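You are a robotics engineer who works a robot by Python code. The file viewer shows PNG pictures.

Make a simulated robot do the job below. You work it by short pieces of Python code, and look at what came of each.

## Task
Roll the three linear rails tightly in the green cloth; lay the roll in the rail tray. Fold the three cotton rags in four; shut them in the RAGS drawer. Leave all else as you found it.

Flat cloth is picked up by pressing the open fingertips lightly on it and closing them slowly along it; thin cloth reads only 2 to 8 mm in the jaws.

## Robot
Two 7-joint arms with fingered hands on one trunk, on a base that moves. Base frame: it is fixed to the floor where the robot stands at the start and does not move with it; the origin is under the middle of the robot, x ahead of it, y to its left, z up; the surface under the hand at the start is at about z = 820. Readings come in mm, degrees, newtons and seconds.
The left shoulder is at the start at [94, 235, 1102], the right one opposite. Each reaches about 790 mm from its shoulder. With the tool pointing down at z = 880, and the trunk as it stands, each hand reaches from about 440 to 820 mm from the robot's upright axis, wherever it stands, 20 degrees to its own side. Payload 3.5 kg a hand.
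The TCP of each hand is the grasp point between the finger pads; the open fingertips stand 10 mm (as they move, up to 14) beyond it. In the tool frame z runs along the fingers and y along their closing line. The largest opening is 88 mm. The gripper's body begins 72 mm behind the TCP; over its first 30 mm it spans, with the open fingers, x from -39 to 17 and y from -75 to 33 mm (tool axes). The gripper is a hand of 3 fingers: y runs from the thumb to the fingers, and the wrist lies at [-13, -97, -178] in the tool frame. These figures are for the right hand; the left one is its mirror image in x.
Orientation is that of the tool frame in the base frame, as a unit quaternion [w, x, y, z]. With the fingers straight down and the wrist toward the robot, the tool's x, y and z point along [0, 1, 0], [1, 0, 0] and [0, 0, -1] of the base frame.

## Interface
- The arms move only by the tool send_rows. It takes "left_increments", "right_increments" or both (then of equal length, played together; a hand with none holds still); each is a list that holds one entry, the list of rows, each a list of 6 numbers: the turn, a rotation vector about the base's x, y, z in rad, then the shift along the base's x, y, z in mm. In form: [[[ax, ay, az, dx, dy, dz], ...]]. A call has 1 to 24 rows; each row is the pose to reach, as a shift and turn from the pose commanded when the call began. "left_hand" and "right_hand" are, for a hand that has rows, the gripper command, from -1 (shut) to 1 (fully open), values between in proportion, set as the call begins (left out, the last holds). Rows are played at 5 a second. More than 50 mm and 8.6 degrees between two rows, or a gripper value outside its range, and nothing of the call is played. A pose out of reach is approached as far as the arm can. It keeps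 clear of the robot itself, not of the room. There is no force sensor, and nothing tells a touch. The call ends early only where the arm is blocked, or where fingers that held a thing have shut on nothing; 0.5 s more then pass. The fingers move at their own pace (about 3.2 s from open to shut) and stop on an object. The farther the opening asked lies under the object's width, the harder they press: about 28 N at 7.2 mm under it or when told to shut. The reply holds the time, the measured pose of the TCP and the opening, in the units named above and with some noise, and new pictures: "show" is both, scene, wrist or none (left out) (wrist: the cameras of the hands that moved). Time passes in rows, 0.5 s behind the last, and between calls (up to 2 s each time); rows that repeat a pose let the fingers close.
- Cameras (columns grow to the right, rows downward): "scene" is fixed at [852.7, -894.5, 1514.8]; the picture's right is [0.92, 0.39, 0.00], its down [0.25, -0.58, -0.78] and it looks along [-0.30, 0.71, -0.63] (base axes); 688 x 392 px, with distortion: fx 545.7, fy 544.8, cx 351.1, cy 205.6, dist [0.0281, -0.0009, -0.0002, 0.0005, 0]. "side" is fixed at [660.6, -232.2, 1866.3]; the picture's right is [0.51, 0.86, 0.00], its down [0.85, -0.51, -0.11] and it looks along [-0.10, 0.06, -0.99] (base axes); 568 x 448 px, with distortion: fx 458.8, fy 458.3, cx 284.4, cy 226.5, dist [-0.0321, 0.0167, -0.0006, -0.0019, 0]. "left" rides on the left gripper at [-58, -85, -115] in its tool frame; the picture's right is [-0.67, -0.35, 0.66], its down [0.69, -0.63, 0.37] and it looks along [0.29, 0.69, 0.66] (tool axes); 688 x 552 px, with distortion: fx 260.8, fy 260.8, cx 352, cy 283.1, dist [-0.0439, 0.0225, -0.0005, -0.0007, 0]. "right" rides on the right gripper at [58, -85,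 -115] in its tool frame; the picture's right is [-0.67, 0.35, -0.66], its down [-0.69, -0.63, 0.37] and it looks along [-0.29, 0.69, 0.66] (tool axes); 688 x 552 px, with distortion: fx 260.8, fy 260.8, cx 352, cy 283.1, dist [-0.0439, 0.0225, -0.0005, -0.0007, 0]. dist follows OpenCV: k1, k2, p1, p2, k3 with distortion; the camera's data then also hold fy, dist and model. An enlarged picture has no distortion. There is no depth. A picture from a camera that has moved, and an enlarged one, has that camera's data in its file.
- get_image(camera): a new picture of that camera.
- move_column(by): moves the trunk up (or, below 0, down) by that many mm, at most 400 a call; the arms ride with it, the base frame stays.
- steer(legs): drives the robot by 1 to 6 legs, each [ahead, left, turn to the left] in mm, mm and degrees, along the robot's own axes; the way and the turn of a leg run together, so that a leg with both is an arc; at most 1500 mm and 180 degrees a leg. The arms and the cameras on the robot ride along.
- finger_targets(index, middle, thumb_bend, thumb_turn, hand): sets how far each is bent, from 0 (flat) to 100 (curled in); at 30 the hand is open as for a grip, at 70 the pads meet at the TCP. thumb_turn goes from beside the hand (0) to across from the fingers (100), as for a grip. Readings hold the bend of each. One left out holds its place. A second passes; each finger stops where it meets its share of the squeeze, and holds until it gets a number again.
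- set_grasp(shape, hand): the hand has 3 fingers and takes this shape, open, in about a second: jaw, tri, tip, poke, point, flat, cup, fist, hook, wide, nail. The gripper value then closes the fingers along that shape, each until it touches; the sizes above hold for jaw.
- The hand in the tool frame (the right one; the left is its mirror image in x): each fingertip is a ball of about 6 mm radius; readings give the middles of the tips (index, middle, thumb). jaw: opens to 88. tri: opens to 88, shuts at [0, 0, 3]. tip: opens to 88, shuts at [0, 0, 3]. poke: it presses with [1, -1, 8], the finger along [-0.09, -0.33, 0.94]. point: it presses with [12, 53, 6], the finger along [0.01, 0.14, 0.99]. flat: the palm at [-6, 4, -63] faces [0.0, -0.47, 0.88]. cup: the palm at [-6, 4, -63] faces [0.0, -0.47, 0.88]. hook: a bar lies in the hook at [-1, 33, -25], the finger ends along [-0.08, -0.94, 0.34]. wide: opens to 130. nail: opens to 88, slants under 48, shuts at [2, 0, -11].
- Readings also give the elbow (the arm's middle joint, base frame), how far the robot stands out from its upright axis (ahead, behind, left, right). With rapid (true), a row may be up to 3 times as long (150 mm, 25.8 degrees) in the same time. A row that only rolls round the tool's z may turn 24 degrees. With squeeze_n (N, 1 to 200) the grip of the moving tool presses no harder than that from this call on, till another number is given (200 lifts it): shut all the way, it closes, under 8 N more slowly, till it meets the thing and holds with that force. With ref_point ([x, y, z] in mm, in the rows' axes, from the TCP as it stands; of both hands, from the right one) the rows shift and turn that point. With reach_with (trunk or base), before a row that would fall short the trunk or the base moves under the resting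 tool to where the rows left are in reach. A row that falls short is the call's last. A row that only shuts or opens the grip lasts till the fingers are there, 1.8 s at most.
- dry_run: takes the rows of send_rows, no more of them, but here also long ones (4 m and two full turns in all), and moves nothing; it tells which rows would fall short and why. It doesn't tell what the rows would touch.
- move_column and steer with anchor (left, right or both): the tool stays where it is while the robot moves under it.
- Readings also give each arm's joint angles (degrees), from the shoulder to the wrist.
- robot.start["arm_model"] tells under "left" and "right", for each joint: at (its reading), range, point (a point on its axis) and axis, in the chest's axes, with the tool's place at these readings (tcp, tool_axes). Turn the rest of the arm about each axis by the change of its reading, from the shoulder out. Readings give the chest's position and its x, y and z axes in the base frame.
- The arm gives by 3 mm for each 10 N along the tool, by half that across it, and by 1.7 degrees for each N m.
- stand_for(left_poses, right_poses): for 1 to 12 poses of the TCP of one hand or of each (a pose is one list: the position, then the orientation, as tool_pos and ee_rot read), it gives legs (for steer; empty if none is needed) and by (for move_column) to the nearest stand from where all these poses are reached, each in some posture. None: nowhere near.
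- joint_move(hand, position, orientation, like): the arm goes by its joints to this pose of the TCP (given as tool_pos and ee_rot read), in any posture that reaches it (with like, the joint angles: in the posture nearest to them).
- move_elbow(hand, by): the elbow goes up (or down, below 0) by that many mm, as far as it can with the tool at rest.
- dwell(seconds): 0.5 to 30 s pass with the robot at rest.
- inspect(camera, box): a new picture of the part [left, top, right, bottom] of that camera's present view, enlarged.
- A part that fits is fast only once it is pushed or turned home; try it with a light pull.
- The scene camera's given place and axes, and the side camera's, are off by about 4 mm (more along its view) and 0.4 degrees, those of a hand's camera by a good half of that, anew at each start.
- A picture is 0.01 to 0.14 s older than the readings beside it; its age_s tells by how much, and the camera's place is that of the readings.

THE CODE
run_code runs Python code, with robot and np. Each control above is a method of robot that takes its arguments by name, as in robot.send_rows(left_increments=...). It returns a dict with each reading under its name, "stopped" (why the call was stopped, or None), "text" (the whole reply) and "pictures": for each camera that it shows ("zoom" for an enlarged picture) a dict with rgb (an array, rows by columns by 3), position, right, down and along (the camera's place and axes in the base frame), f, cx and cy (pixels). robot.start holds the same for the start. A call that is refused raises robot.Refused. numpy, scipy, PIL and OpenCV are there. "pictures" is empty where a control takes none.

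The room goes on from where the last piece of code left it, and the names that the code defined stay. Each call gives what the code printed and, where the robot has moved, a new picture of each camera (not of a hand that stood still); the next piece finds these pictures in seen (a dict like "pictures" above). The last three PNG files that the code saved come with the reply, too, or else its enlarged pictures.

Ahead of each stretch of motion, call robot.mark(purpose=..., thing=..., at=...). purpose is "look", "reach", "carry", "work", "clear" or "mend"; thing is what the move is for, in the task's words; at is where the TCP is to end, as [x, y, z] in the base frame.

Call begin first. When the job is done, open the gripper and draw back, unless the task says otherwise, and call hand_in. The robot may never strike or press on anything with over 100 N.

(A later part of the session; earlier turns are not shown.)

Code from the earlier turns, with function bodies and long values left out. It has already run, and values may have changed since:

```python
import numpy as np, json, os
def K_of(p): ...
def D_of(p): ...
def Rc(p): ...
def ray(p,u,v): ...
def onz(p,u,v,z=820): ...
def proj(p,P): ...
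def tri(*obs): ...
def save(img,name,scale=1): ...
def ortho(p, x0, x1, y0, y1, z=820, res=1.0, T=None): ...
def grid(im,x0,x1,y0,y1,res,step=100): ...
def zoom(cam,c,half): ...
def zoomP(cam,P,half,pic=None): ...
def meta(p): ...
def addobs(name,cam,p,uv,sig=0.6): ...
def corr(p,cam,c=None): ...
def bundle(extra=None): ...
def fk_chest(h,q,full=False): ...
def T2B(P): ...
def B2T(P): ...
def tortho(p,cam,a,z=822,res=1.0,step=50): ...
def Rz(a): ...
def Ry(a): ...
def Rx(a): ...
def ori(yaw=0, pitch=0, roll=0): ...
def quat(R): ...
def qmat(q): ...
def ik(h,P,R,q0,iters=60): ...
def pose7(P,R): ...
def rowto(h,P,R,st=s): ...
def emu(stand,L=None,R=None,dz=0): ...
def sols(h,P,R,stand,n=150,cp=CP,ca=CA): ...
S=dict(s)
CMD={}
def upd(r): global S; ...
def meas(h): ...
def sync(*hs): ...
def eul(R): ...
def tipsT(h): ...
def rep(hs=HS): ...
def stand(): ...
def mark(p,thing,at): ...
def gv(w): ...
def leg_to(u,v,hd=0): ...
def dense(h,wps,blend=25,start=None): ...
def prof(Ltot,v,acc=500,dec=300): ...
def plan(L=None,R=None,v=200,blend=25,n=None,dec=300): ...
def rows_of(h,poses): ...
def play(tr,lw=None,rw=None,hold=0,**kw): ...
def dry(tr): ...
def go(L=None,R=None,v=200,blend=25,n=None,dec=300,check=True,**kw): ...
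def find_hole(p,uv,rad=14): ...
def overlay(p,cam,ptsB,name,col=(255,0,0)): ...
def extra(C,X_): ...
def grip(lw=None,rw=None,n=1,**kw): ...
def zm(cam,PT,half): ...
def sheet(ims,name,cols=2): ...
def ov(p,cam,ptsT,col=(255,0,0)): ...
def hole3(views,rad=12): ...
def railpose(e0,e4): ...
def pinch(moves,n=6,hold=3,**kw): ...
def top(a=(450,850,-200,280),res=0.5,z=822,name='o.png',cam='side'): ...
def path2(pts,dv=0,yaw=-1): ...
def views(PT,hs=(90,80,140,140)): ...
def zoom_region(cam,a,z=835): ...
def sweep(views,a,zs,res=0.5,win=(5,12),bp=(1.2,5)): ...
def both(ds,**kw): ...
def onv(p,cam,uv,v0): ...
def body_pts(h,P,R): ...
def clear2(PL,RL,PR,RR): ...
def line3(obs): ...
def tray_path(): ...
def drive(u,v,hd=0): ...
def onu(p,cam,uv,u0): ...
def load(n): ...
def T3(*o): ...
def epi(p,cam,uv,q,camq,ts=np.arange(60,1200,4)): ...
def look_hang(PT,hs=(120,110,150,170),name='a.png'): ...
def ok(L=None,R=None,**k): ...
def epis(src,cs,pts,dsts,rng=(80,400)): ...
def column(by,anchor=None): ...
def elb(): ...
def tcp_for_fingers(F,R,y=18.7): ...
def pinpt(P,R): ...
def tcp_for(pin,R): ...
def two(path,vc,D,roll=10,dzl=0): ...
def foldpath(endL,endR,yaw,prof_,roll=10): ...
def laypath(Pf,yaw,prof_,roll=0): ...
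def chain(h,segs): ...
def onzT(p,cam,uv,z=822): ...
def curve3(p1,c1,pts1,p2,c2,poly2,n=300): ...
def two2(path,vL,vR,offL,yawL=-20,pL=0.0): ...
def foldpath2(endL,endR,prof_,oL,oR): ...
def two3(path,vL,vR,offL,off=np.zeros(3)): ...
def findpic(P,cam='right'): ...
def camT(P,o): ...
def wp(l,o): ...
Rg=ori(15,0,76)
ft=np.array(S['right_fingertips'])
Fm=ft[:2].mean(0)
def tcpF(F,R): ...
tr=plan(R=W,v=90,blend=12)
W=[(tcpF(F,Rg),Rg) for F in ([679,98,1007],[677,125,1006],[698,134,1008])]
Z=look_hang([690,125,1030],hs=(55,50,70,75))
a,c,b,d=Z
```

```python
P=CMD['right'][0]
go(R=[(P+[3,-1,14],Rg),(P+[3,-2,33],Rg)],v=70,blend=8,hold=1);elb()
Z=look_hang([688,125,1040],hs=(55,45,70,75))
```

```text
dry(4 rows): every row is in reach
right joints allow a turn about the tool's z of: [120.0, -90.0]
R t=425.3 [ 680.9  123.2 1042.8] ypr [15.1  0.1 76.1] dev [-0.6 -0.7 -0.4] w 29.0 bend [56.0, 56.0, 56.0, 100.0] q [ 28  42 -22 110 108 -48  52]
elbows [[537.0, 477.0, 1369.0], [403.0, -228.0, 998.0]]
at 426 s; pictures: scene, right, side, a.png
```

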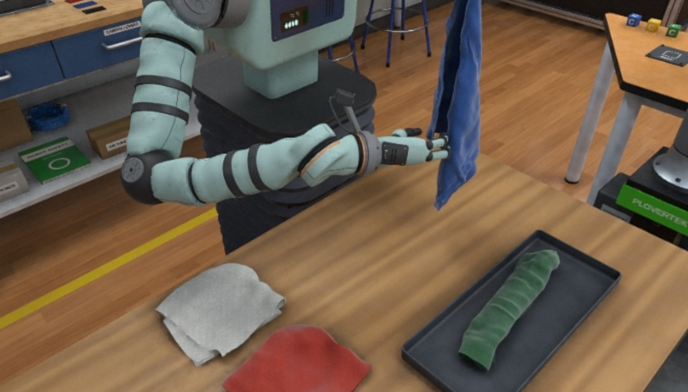

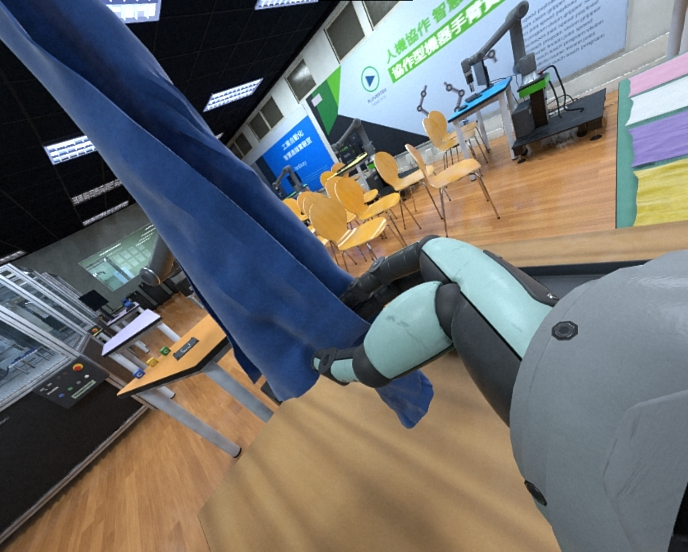

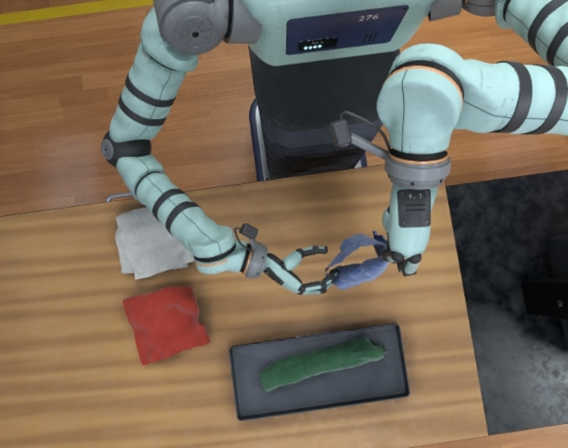

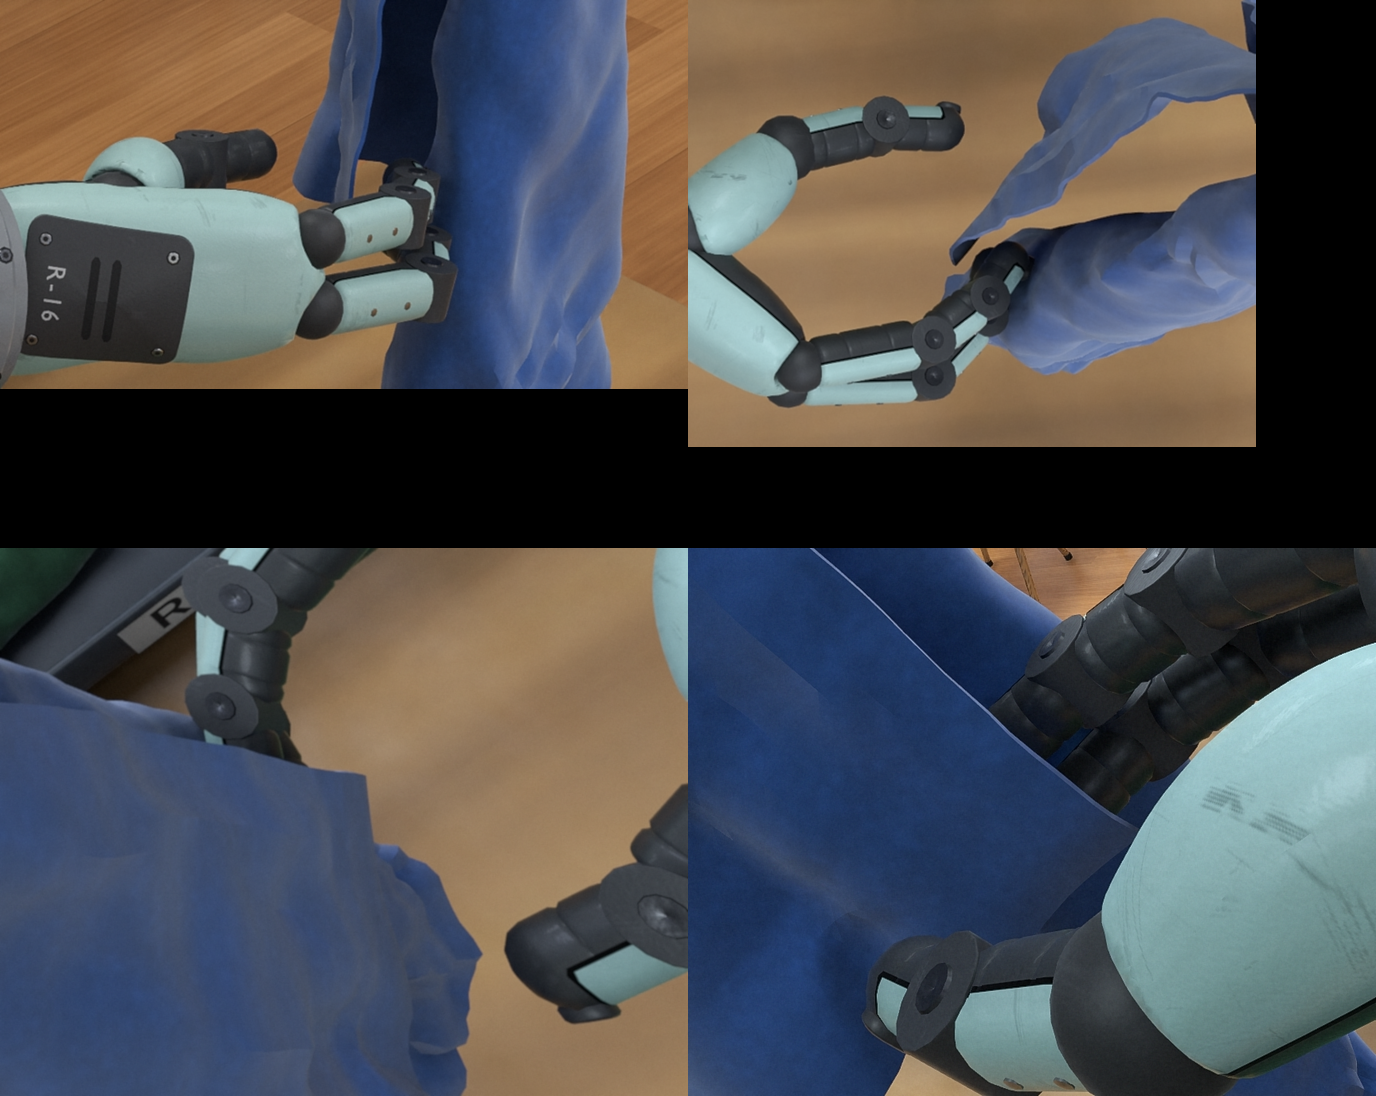

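```python
a,c,b,d=Z
print(T3((b,'left',(366,228)),(c,'side',(269,263))))
E=curve3(d,'right',[(440,277),(390,240),(340,196),(300,162),(250,116),(200,70)],b,'left',[(366,228),(335,224),(300,216),(230,197),(160,181),(90,167),(0,155)])
P,R=meas('right');print((E-P)@R);print(tipsT('right').round(1))
```

```text
(array([ 697.9,  117.8, 1027.6]), array([1.8, 1.8]))
   (440, 277) [366. 228.] [ 695.1  116.3 1033.4] 0.1
   (390, 240) [359. 227.] [ 692.3  117.3 1043.6] 0.0
   (340, 196) [335. 224.] [ 691.4  120.  1052.6] 0.0
   (300, 162) [322. 221.] [ 690.1  121.3 1060. ] 0.0
   (250, 116) [300. 216.] [ 689.2  123.4 1068.9] 0.0
   (200, 70) [278. 210.] [ 688.2  125.2 1077.6] 0.0
[[-11.582  11.97   -7.794]
 [ -1.322   9.487  -8.59 ]
 [  8.127   9.337  -7.991]
 [ 15.676   8.468  -8.209]
 [ 24.887   8.082  -8.194]
 [ 33.796   7.61   -8.349]]
[[ 699.9  133.6 1047.1]
 [ 700.9  129.1 1034. ]
 [ 658.9  119.1 1041.8]]
at 426 s; pictures: none, as the robot has not moved
```

```python
d_=Rg@np.array([1.5,2,5.])
pinch({'right':d_},n=2,hold=6)
print(S['right_fingertips'],S['left_fingertips'])
Z=look_hang([688,128,1045],hs=(60,45,70,75))
print(np.linalg.norm(pinpt(*meas('left'))-pinpt(*meas('right'))))
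```

```text
right joints allow a turn about the tool's z of: [120.0, -90.0]
R t=428.2 [ 681.5  129.  1043.5] ypr [15.1  0.  76.2] dev [-0.5 -0.4  0. ] w 0.0 bend [71.0, 73.0, 70.0, 100.0] q [ 28  42 -22 110 106 -47  52]
[[5.5, 0.1, 3.4], [-8.8, -3.2, 2.3], [-0.2, -7.2, 2.8]] [[-4.9, -5.0, -0.2], [9.5, 2.0, 3.6], [2.9, -1.3, 1.8]]
266.92874869228245
at 428 s; pictures: scene, right, side, a.png
```

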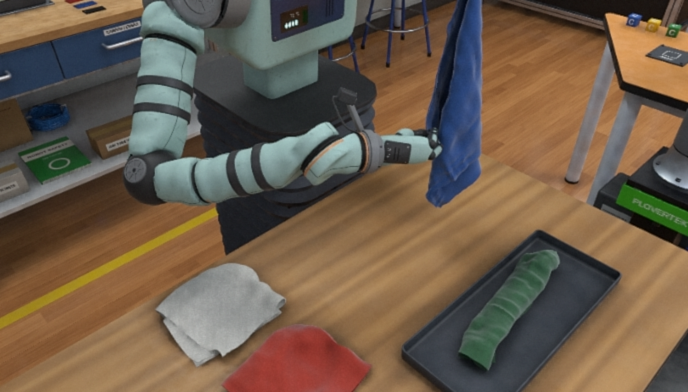

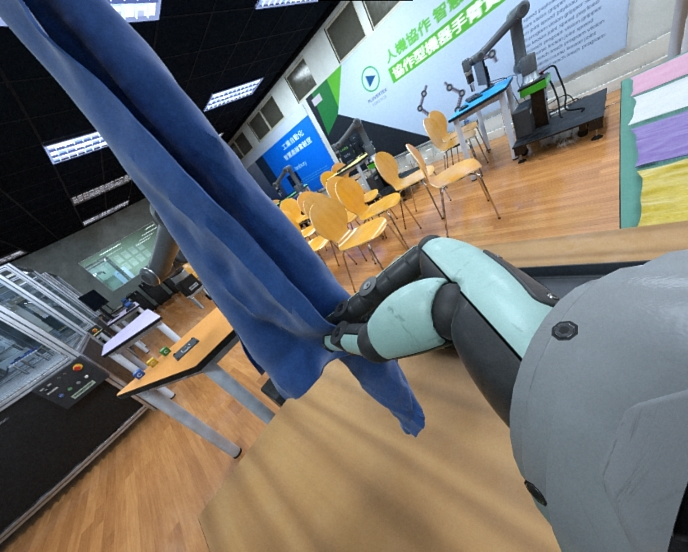

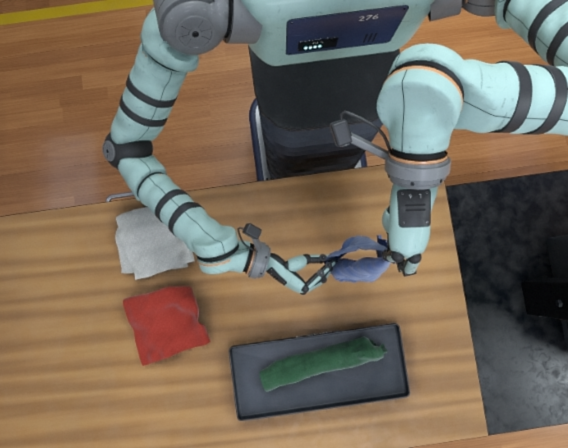

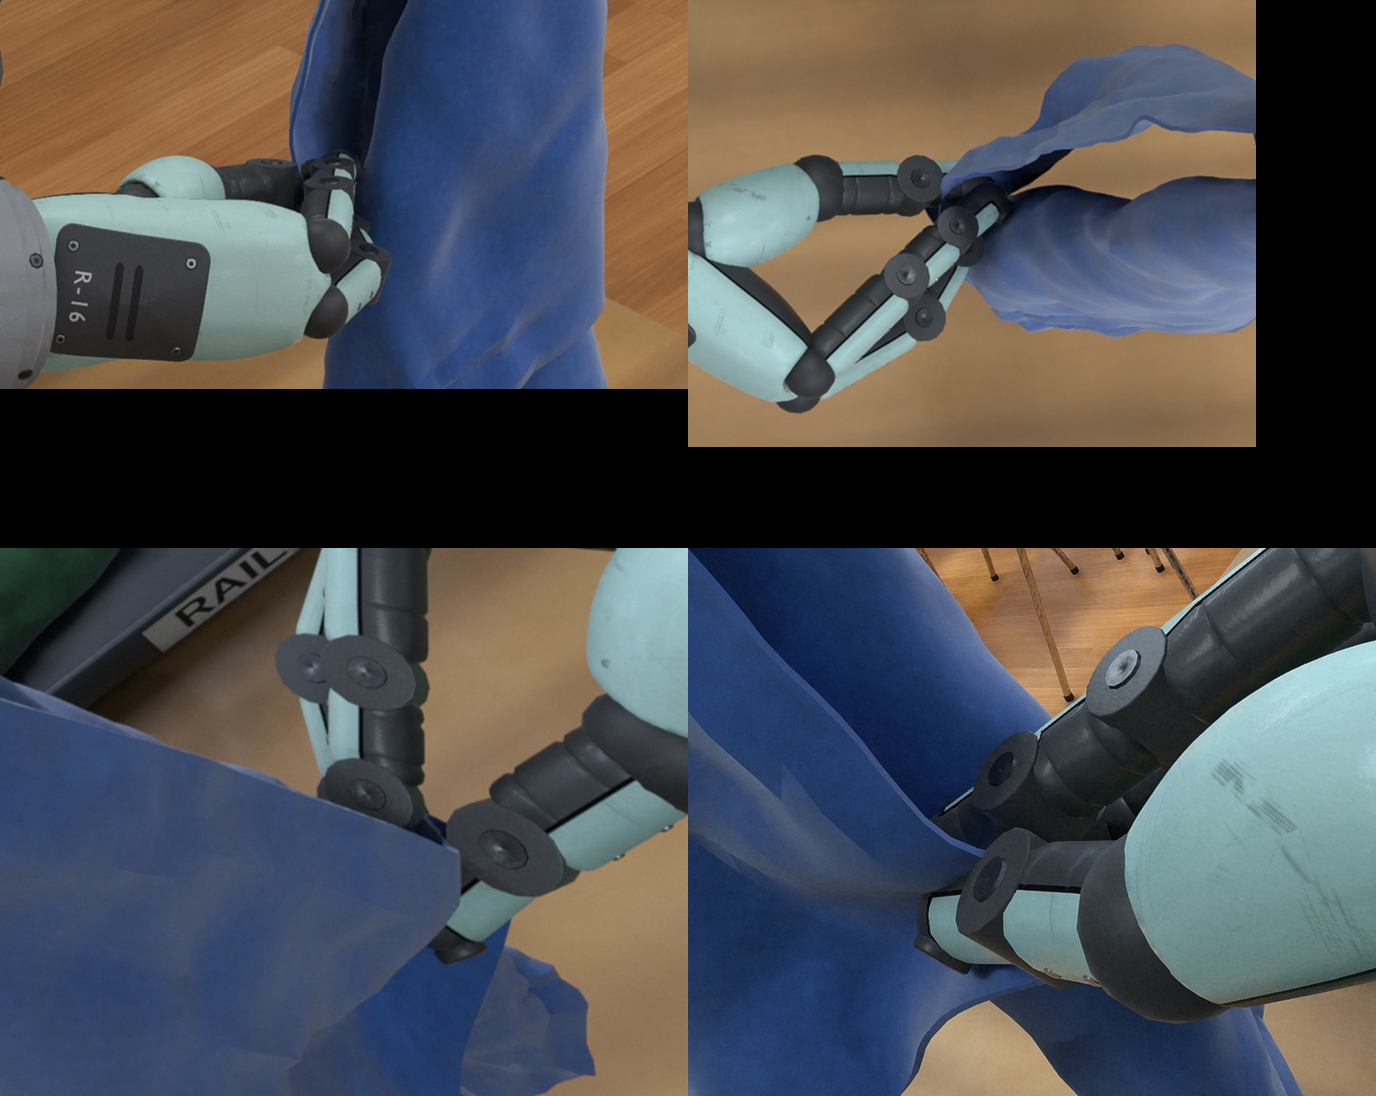

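```python
D=260
Lw,Rw=two([(785,1150,0)],110,D)
Lw=[wp([728,215,1268],(-3,-10,-4))]+Lw
Rw=[wp([715,45,1135],(8,0,42))]+Rw
tr=plan(Lw,Rw,v=110,blend=60)
for l,r in list(zip(tr['left'],tr['right']))[::2]:
    print(pinpt(*l).round(),pinpt(*r).round(),round(np.linalg.norm(pinpt(*l)-pinpt(*r))),round(clear2(*l,*r)))
dry(tr)
```

```text
[ 690.  177. 1304.] [ 680.  126. 1048.] 261 225
[ 703.  190. 1292.] [ 688.  107. 1068.] 239 212
[ 717.  204. 1278.] [ 696.   88. 1089.] 222 200
[ 730.  214. 1261.] [ 705.   69. 1109.] 211 182
[ 741.  221. 1241.] [ 715.   51. 1125.] 207 166
[ 751.  225. 1220.] [ 727.   34. 1136.] 210 155
[ 762.  230. 1198.] [ 743.   19. 1141.] 219 148
[ 772.  234. 1177.] [ 759.    4. 1144.] 233 145
[ 781.  238. 1158.] [ 776.  -11. 1148.] 250 143
[ 785.  240. 1150.] [ 785.  -20. 1150.] 260 142
dry(19 rows): every row is in reach
at 428 s; pictures: scene, side
```

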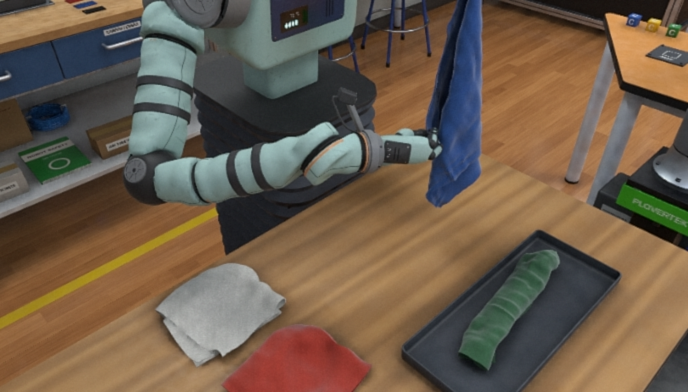

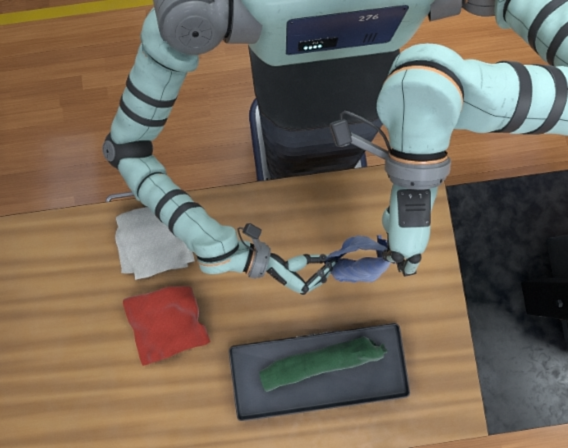

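```python
mark('work','blue cotton rag',tr['right'][-1][0])
play(tr,hold=3);elb()
print(S['right_fingertips'],S['left_fingertips'])
Z=views([785,110,1010],hs=(170,130,130,130))
```

```text
left joints allow a turn about the tool's z of: [120.0, -80.0]
right joints allow a turn about the tool's z of: [100.0, -110.0]
L t=432.9 [ 788.8  239.8 1153. ] ypr [ 0.1 -0.1 -9.8] dev [ 0.3 -0.7  0. ] w 0.0 bend [73.0, 71.0, 70.0, 100.0] q [  91   44  -56   93   95 -102  101]
R t=432.9 [ 788.2  -21.  1152.7] ypr [-0.3 -0.  10.3] dev [-0.3 -0.5 -0.3] w 0.0 bend [71.0, 72.0, 70.0, 100.0] q [ 76  64 -42  99 100 -97  82]
elbows [[563.0, 528.0, 1243.0], [497.0, -251.0, 1220.0]]
[[5.5, 0.1, 3.4], [-9.4, -2.7, 2.6], [-0.5, -4.8, 4.2]] [[-6.1, -6.3, -0.4], [9.5, 2.0, 3.6], [2.9, -1.3, 1.8]]
at 433 s; pictures: scene, right, left, side, a.png
```

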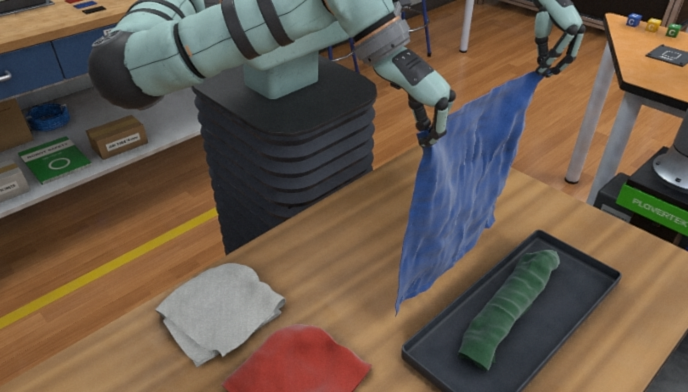

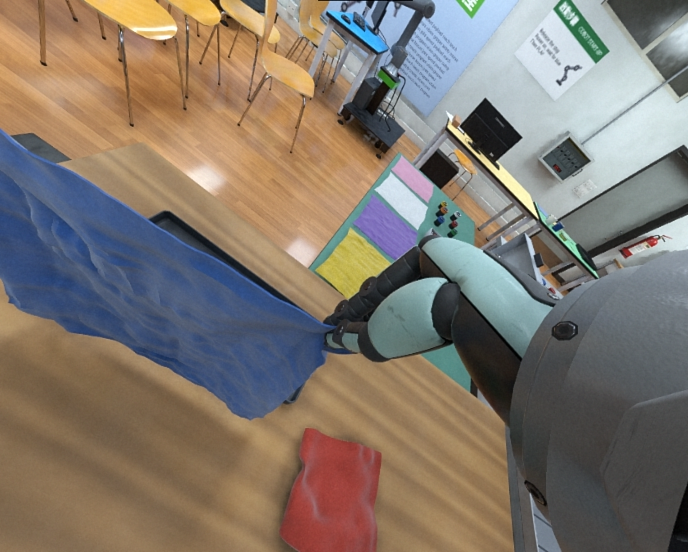

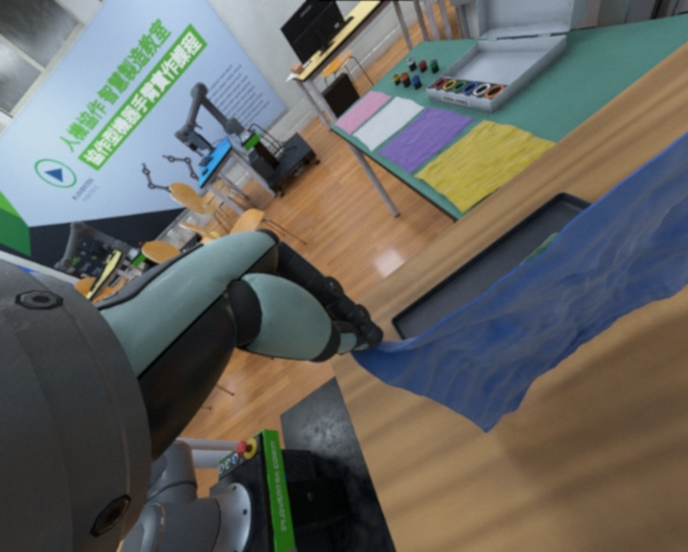

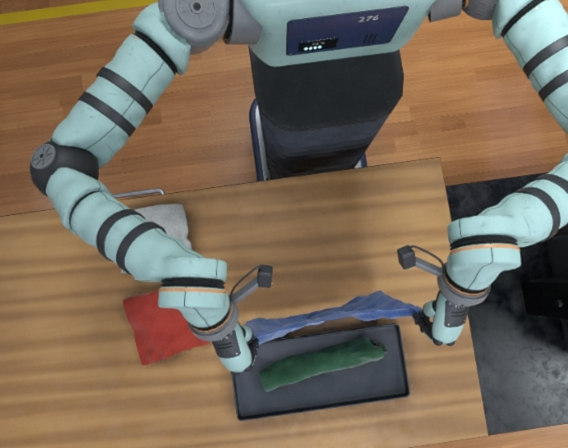

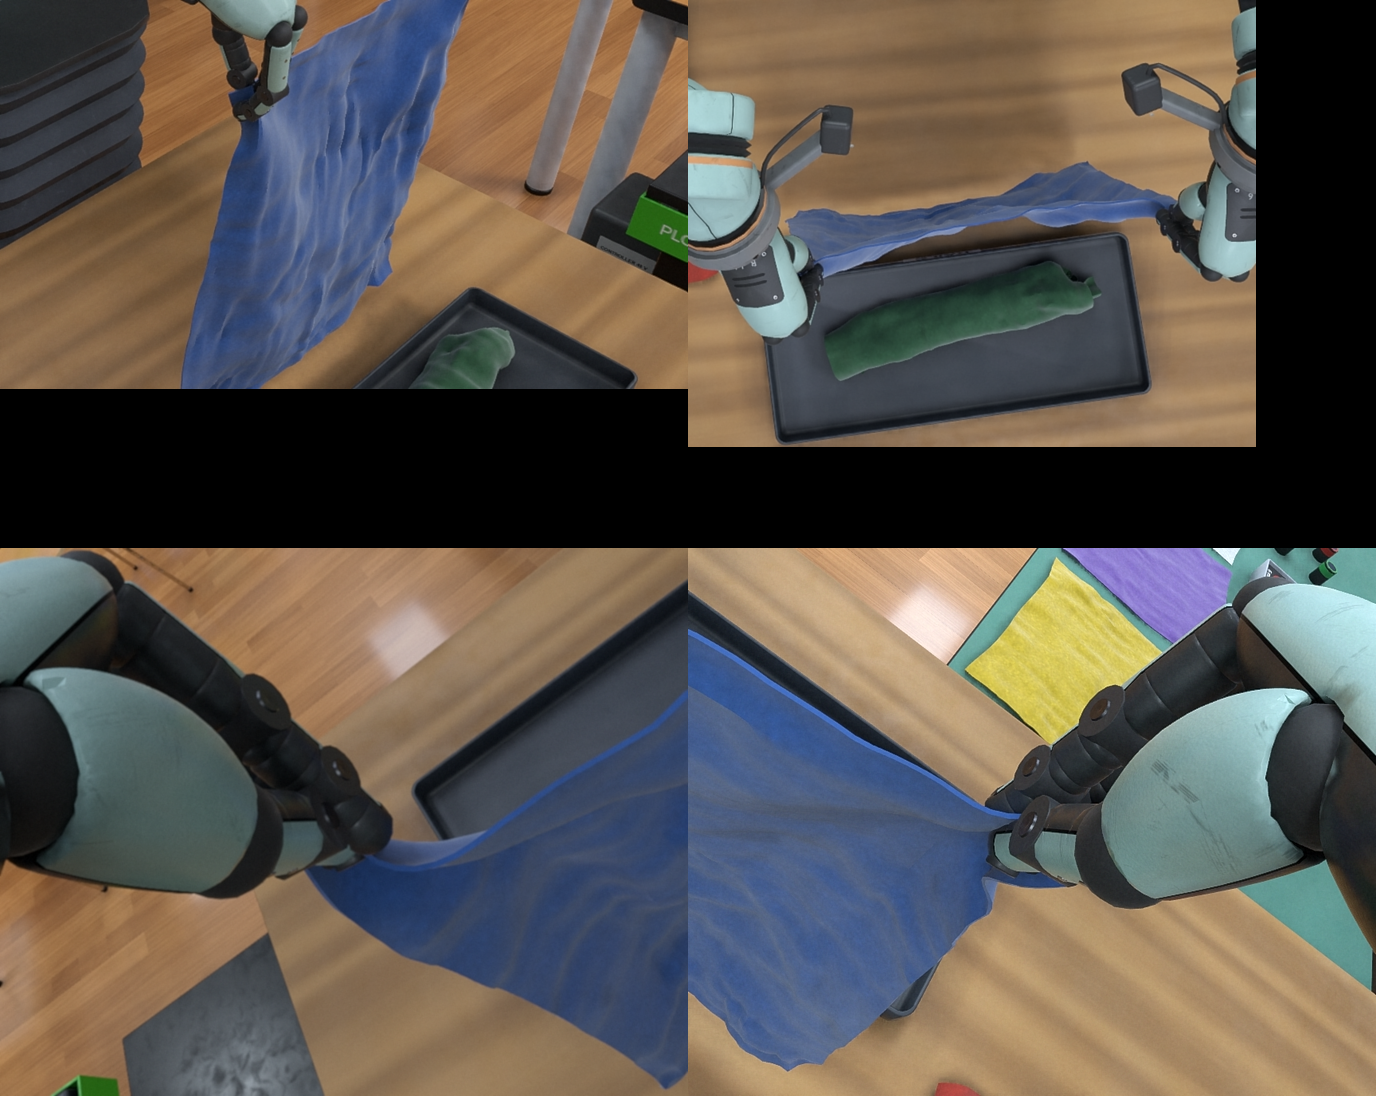

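```python
s=seen
print('BL',T3((s['left'],'left',(487,432)),(s['side'],'side',(383,291)),(s['right'],'right',(9,303))))
print('BR',T3((s['scene'],'scene',(396,316)),(s['right'],'right',(284,404))))
a=zm('scene',[785,-30,870],50);b=zm('right',[785,-30,870],60);c=zm('left',[770,260,870],60);d=zm('scene',[770,260,870],50)
sheet([a,b,c,d],'a.png')
# top edge sag
for uv in [(100,188),(200,255),(280,303)]:
    print(onv(s['right'],'right',uv,0) if 0 else '')
```

```text
BL (array([753.5, 244.1, 876.4]), array([2.7, 3.7, 1.5]))
BR (array([809.9, -80.4, 880.4]), array([4.5, 4.5]))
at 436 s; pictures: a.png
```

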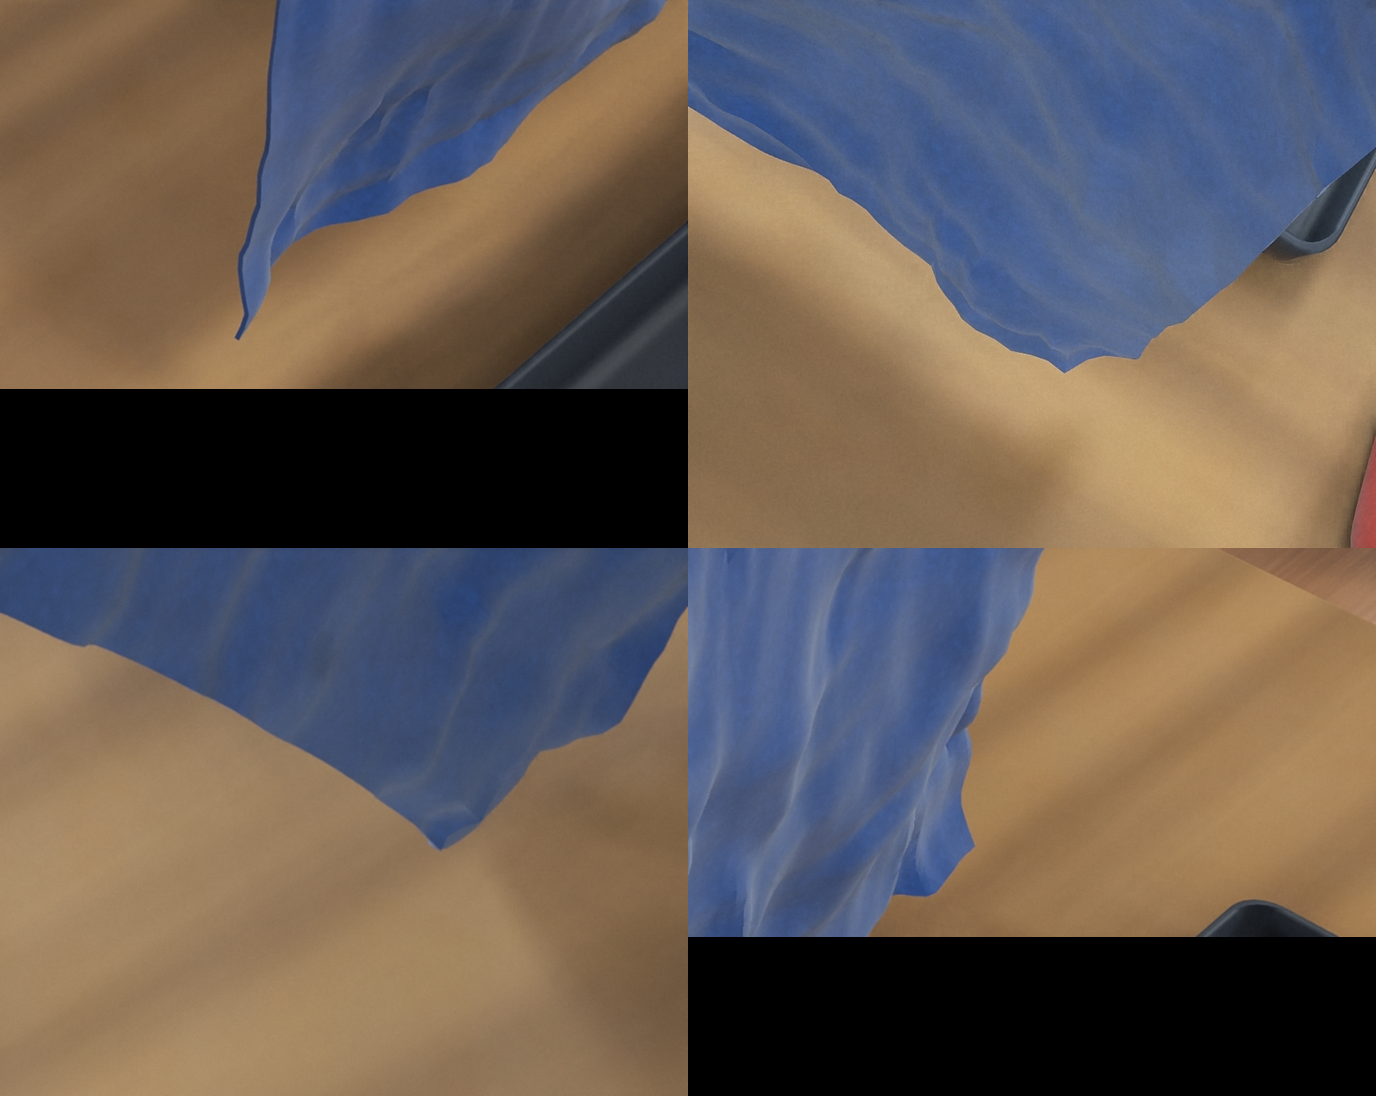

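```python
print('BR',T3((a,'scene',(238,339)),(b,'right',(376,373))))
print('BL',T3((c,'left',(441,302)),(d,'scene',(286,298))))
Lw,Rw=two([(740,1110,2),(672,1054,6),(607,992,12),(550,945,16)],110,262)
tr=plan(Lw,Rw,v=130,blend=30);dry(tr)
```

```text
BR (array([776.3, -54.6, 834.6]), array([0.4, 0.4]))
BL (array([762.5, 249.6, 835. ]), array([1.8, 1.8]))
dry(14 rows): every row is in reach
at 436 s; pictures: scene, side
```

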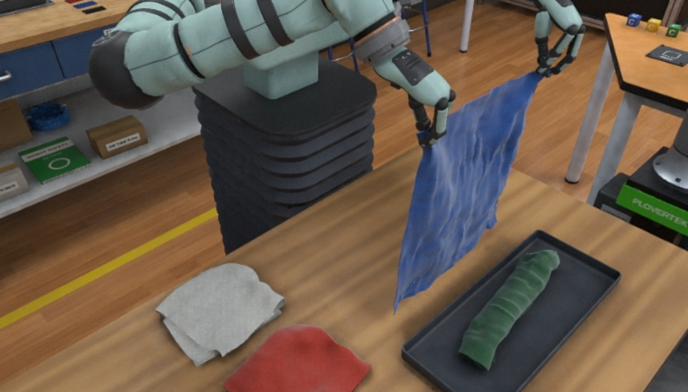

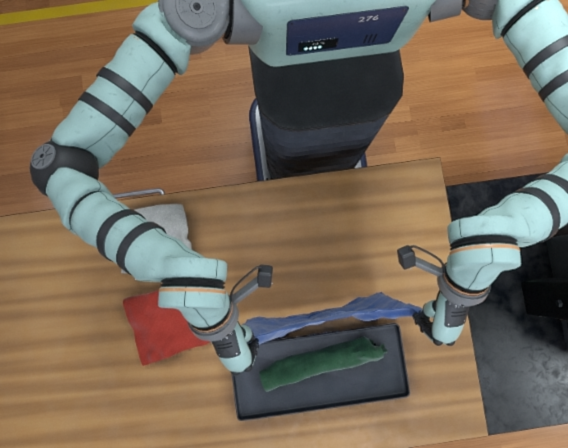

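```python
Lw,Rw=two([(742,1122,2),(675,1066,6),(610,1004,12),(548,955,16)],110,262)
tr=plan(Lw,Rw,v=130,blend=30)
if dry(tr):
    mark('work','blue cotton rag',tr['right'][-1][0])
    play(tr,hold=1);elb()
print(S['right_fingertips'],S['left_fingertips'])
im=top((480,840,-130,330),0.6)
```

```text
dry(14 rows): every row is in reach
left joints allow a turn about the tool's z of: [160.0, -20.0]
right joints allow a turn about the tool's z of: [40.0, -130.0]
L t=439.0 [552.1 241.3 956.7] ypr [ 0.2 16.1 -9.9] dev [-0.1 -0.2 -0.2] w 0.0 bend [73.0, 71.0, 70.0, 100.0] q [  73   47  -72  136   88 -106  141]
R t=439.0 [551.8 -21.6 957.1] ypr [-0.2 16.  10. ] dev [-0.4 -0.1  0.2] w 0.0 bend [71.0, 72.0, 70.0, 100.0] q [ 43  81 -47 144  85 -86 105]
elbows [[538.0, 570.0, 1153.0], [385.0, -326.0, 1176.0]]
[[5.5, 0.1, 3.4], [-9.4, -2.7, 2.6], [-0.5, -4.8, 4.2]] [[-4.9, -5.0, -0.4], [9.5, 2.0, 3.6], [2.9, -1.3, 1.8]]
at 439 s; pictures: scene, right, left, side, o.png
```

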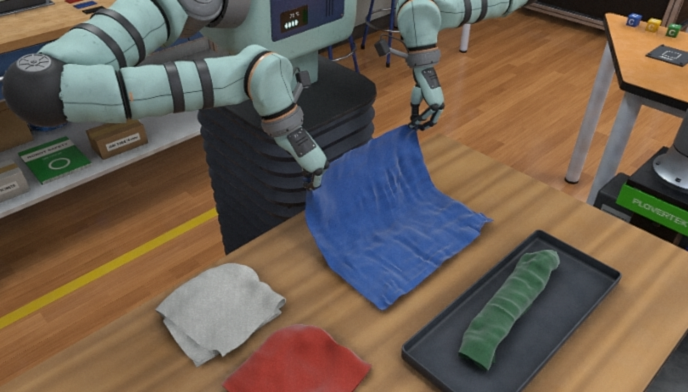

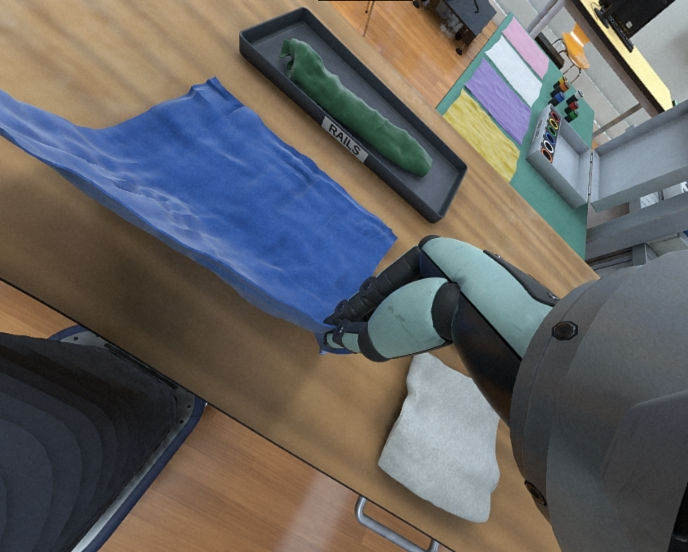

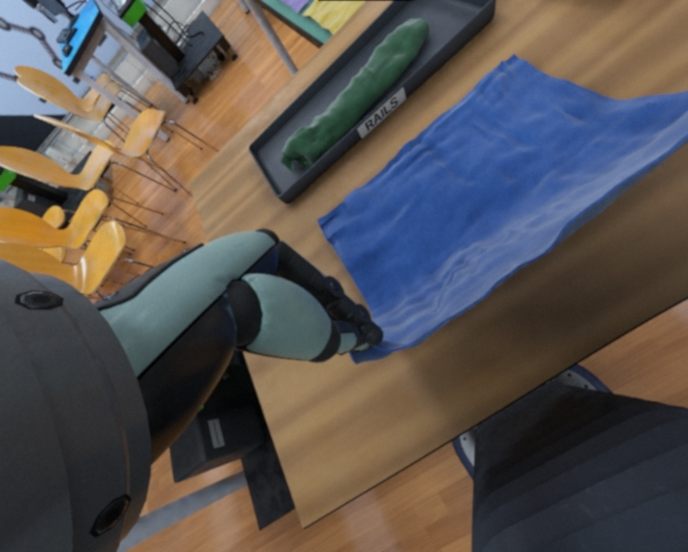

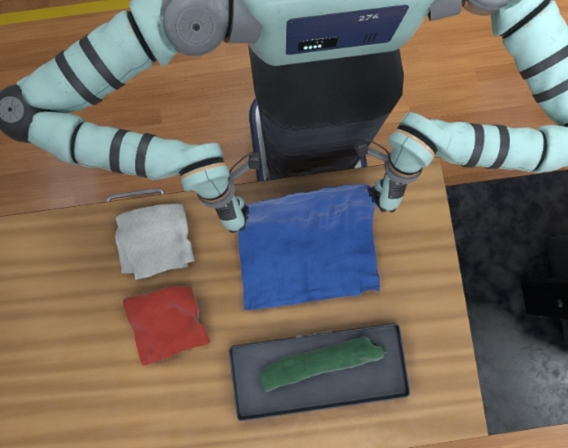

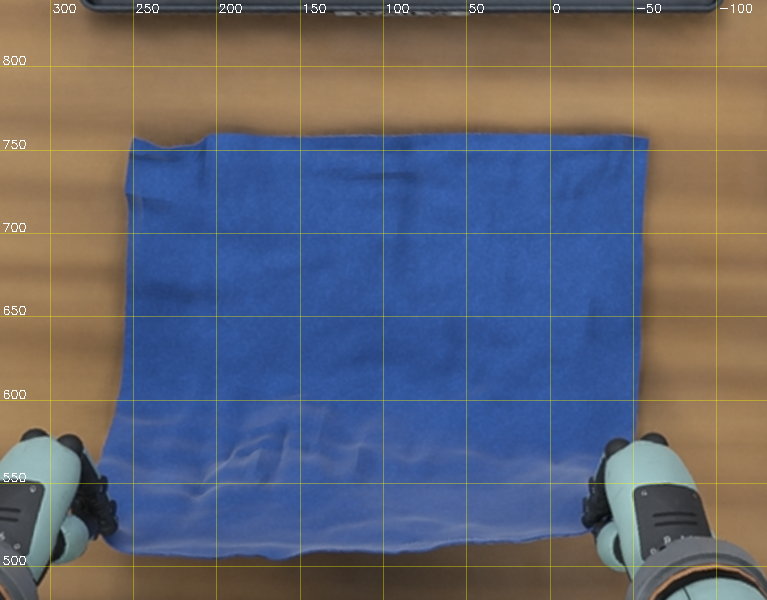

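```python
Lw,Rw=foldpath((742,232),(741,-35),-1,[(0.4,952,24),(0.75,906,34),(0.97,852,40)])
tr=plan(Lw,Rw,v=110,blend=30)
if dry(tr):
    mark('work','blue cotton rag',tr['right'][-1][0])
    play(tr,hold=1);elb()
print(S['right_fingertips'],S['left_fingertips'])
im=top((520,840,-130,330),0.6)
Z=views([680,100,830],hs=(130,100,150,150))
```

```text
dry(12 rows): every row is in reach
left joints allow a turn about the tool's z of: [60.0, -40.0]
right joints allow a turn about the tool's z of: [70.0, -60.0]
L t=441.9 [740.9 232.  852. ] ypr [-0.7 40.2 -9.6] dev [ 0.1 -0.7 -0. ] w 0.0 bend [73.0, 71.0, 70.0, 100.0] q [ 70  22 -64  56 105 -94  77]
R t=441.9 [739.3 -34.6 851.5] ypr [-1.  40.4 10.1] dev [-0.5  0.6 -0.5] w 0.0 bend [71.0, 72.0, 70.0, 100.0] q [ 59  44 -55  66 108 -97  65]
elbows [[558.0, 455.0, 1099.0], [514.0, -194.0, 1097.0]]
[[5.5, 0.1, 3.4], [-9.4, -2.7, 2.6], [-0.1, -3.9, 2.6]] [[-5.0, -6.5, 0.0], [9.5, 2.0, 3.6], [2.9, -1.3, 1.8]]
at 442 s; pictures: scene, right, left, side, o.png, a.png
```

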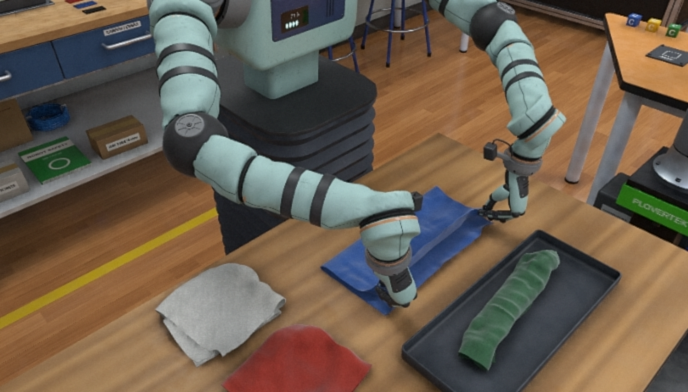

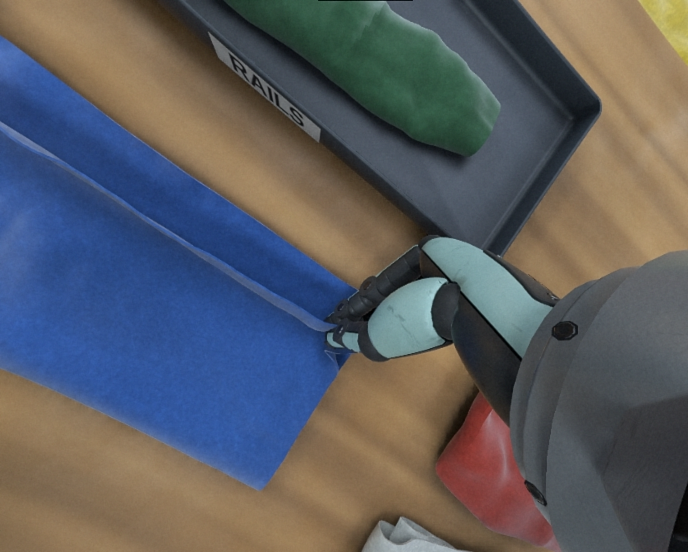

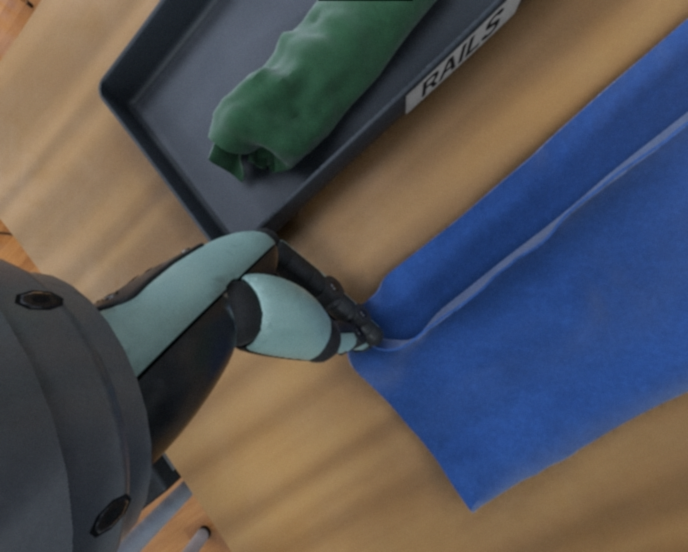

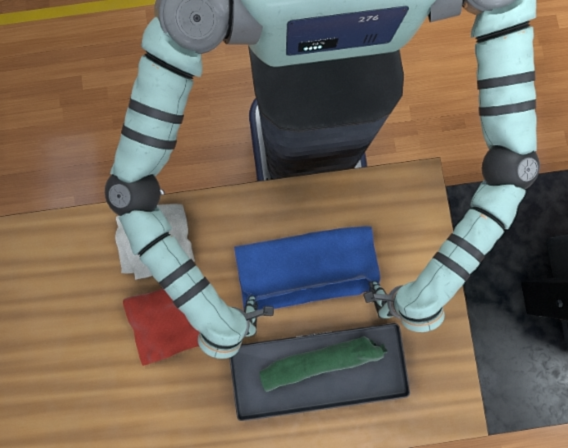

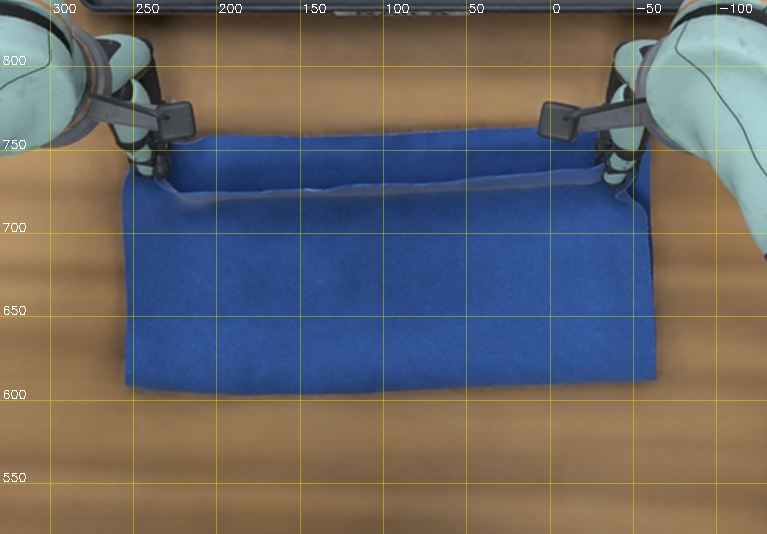

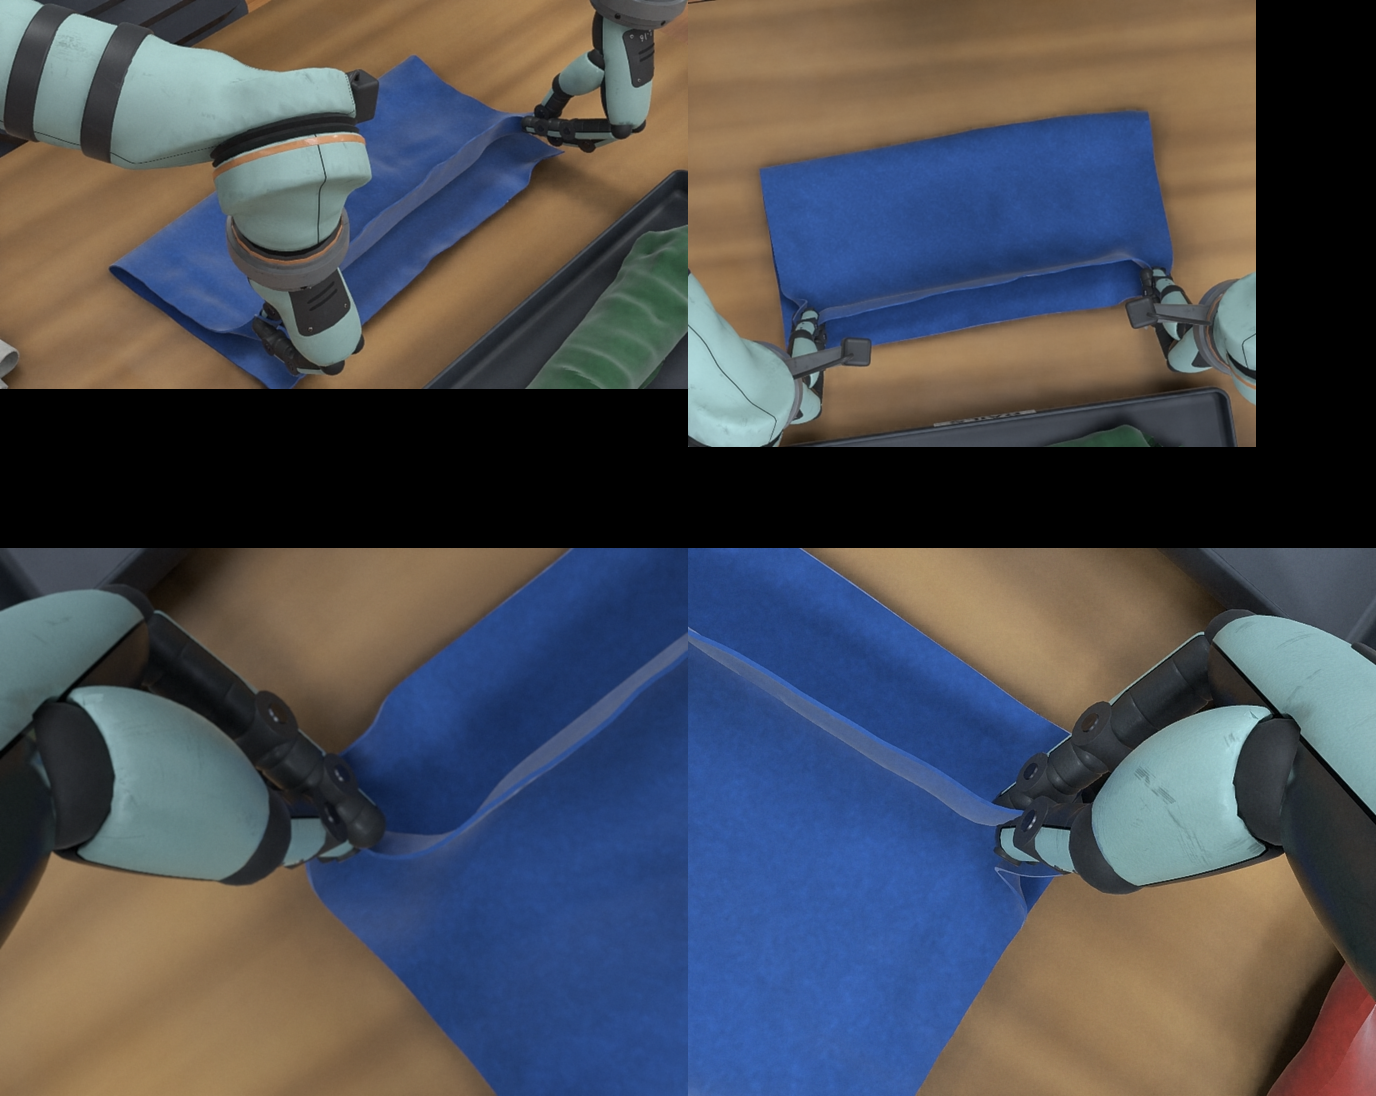

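```python
RL=ori(-1,38,-10);RR=ori(-1,38,10)
Lw=[(tcp_for((746,235,839),RL),RL)];Rw=[(tcp_for((749,-39,839),RR),RR)]
go(Lw,Rw,v=50,hold=1)
im=top((520,840,-130,330),0.6)
Z=views([700,100,830],hs=(130,100,150,150))
```

```text
dry(3 rows): every row is in reach
left joints allow a turn about the tool's z of: [50.0, -40.0]
right joints allow a turn about the tool's z of: [60.0, -50.0]
L t=443.0 [750.7 233.5 838.9] ypr [-1.1 38.  -9.9] dev [ 0.1 -1.9 -0.3] w 0.0 bend [73.0, 71.0, 70.0, 100.0] q [ 70  21 -64  53 101 -90  74]
R t=443.0 [752.6 -37.7 838.5] ypr [-0.9 38.6 10. ] dev [-0.9  1.9 -0.7] w 0.0 bend [71.0, 72.0, 70.0, 100.0] q [ 59  42 -55  62 105 -94  61]
at 443 s; pictures: scene, right, left, side, o.png, a.png
```

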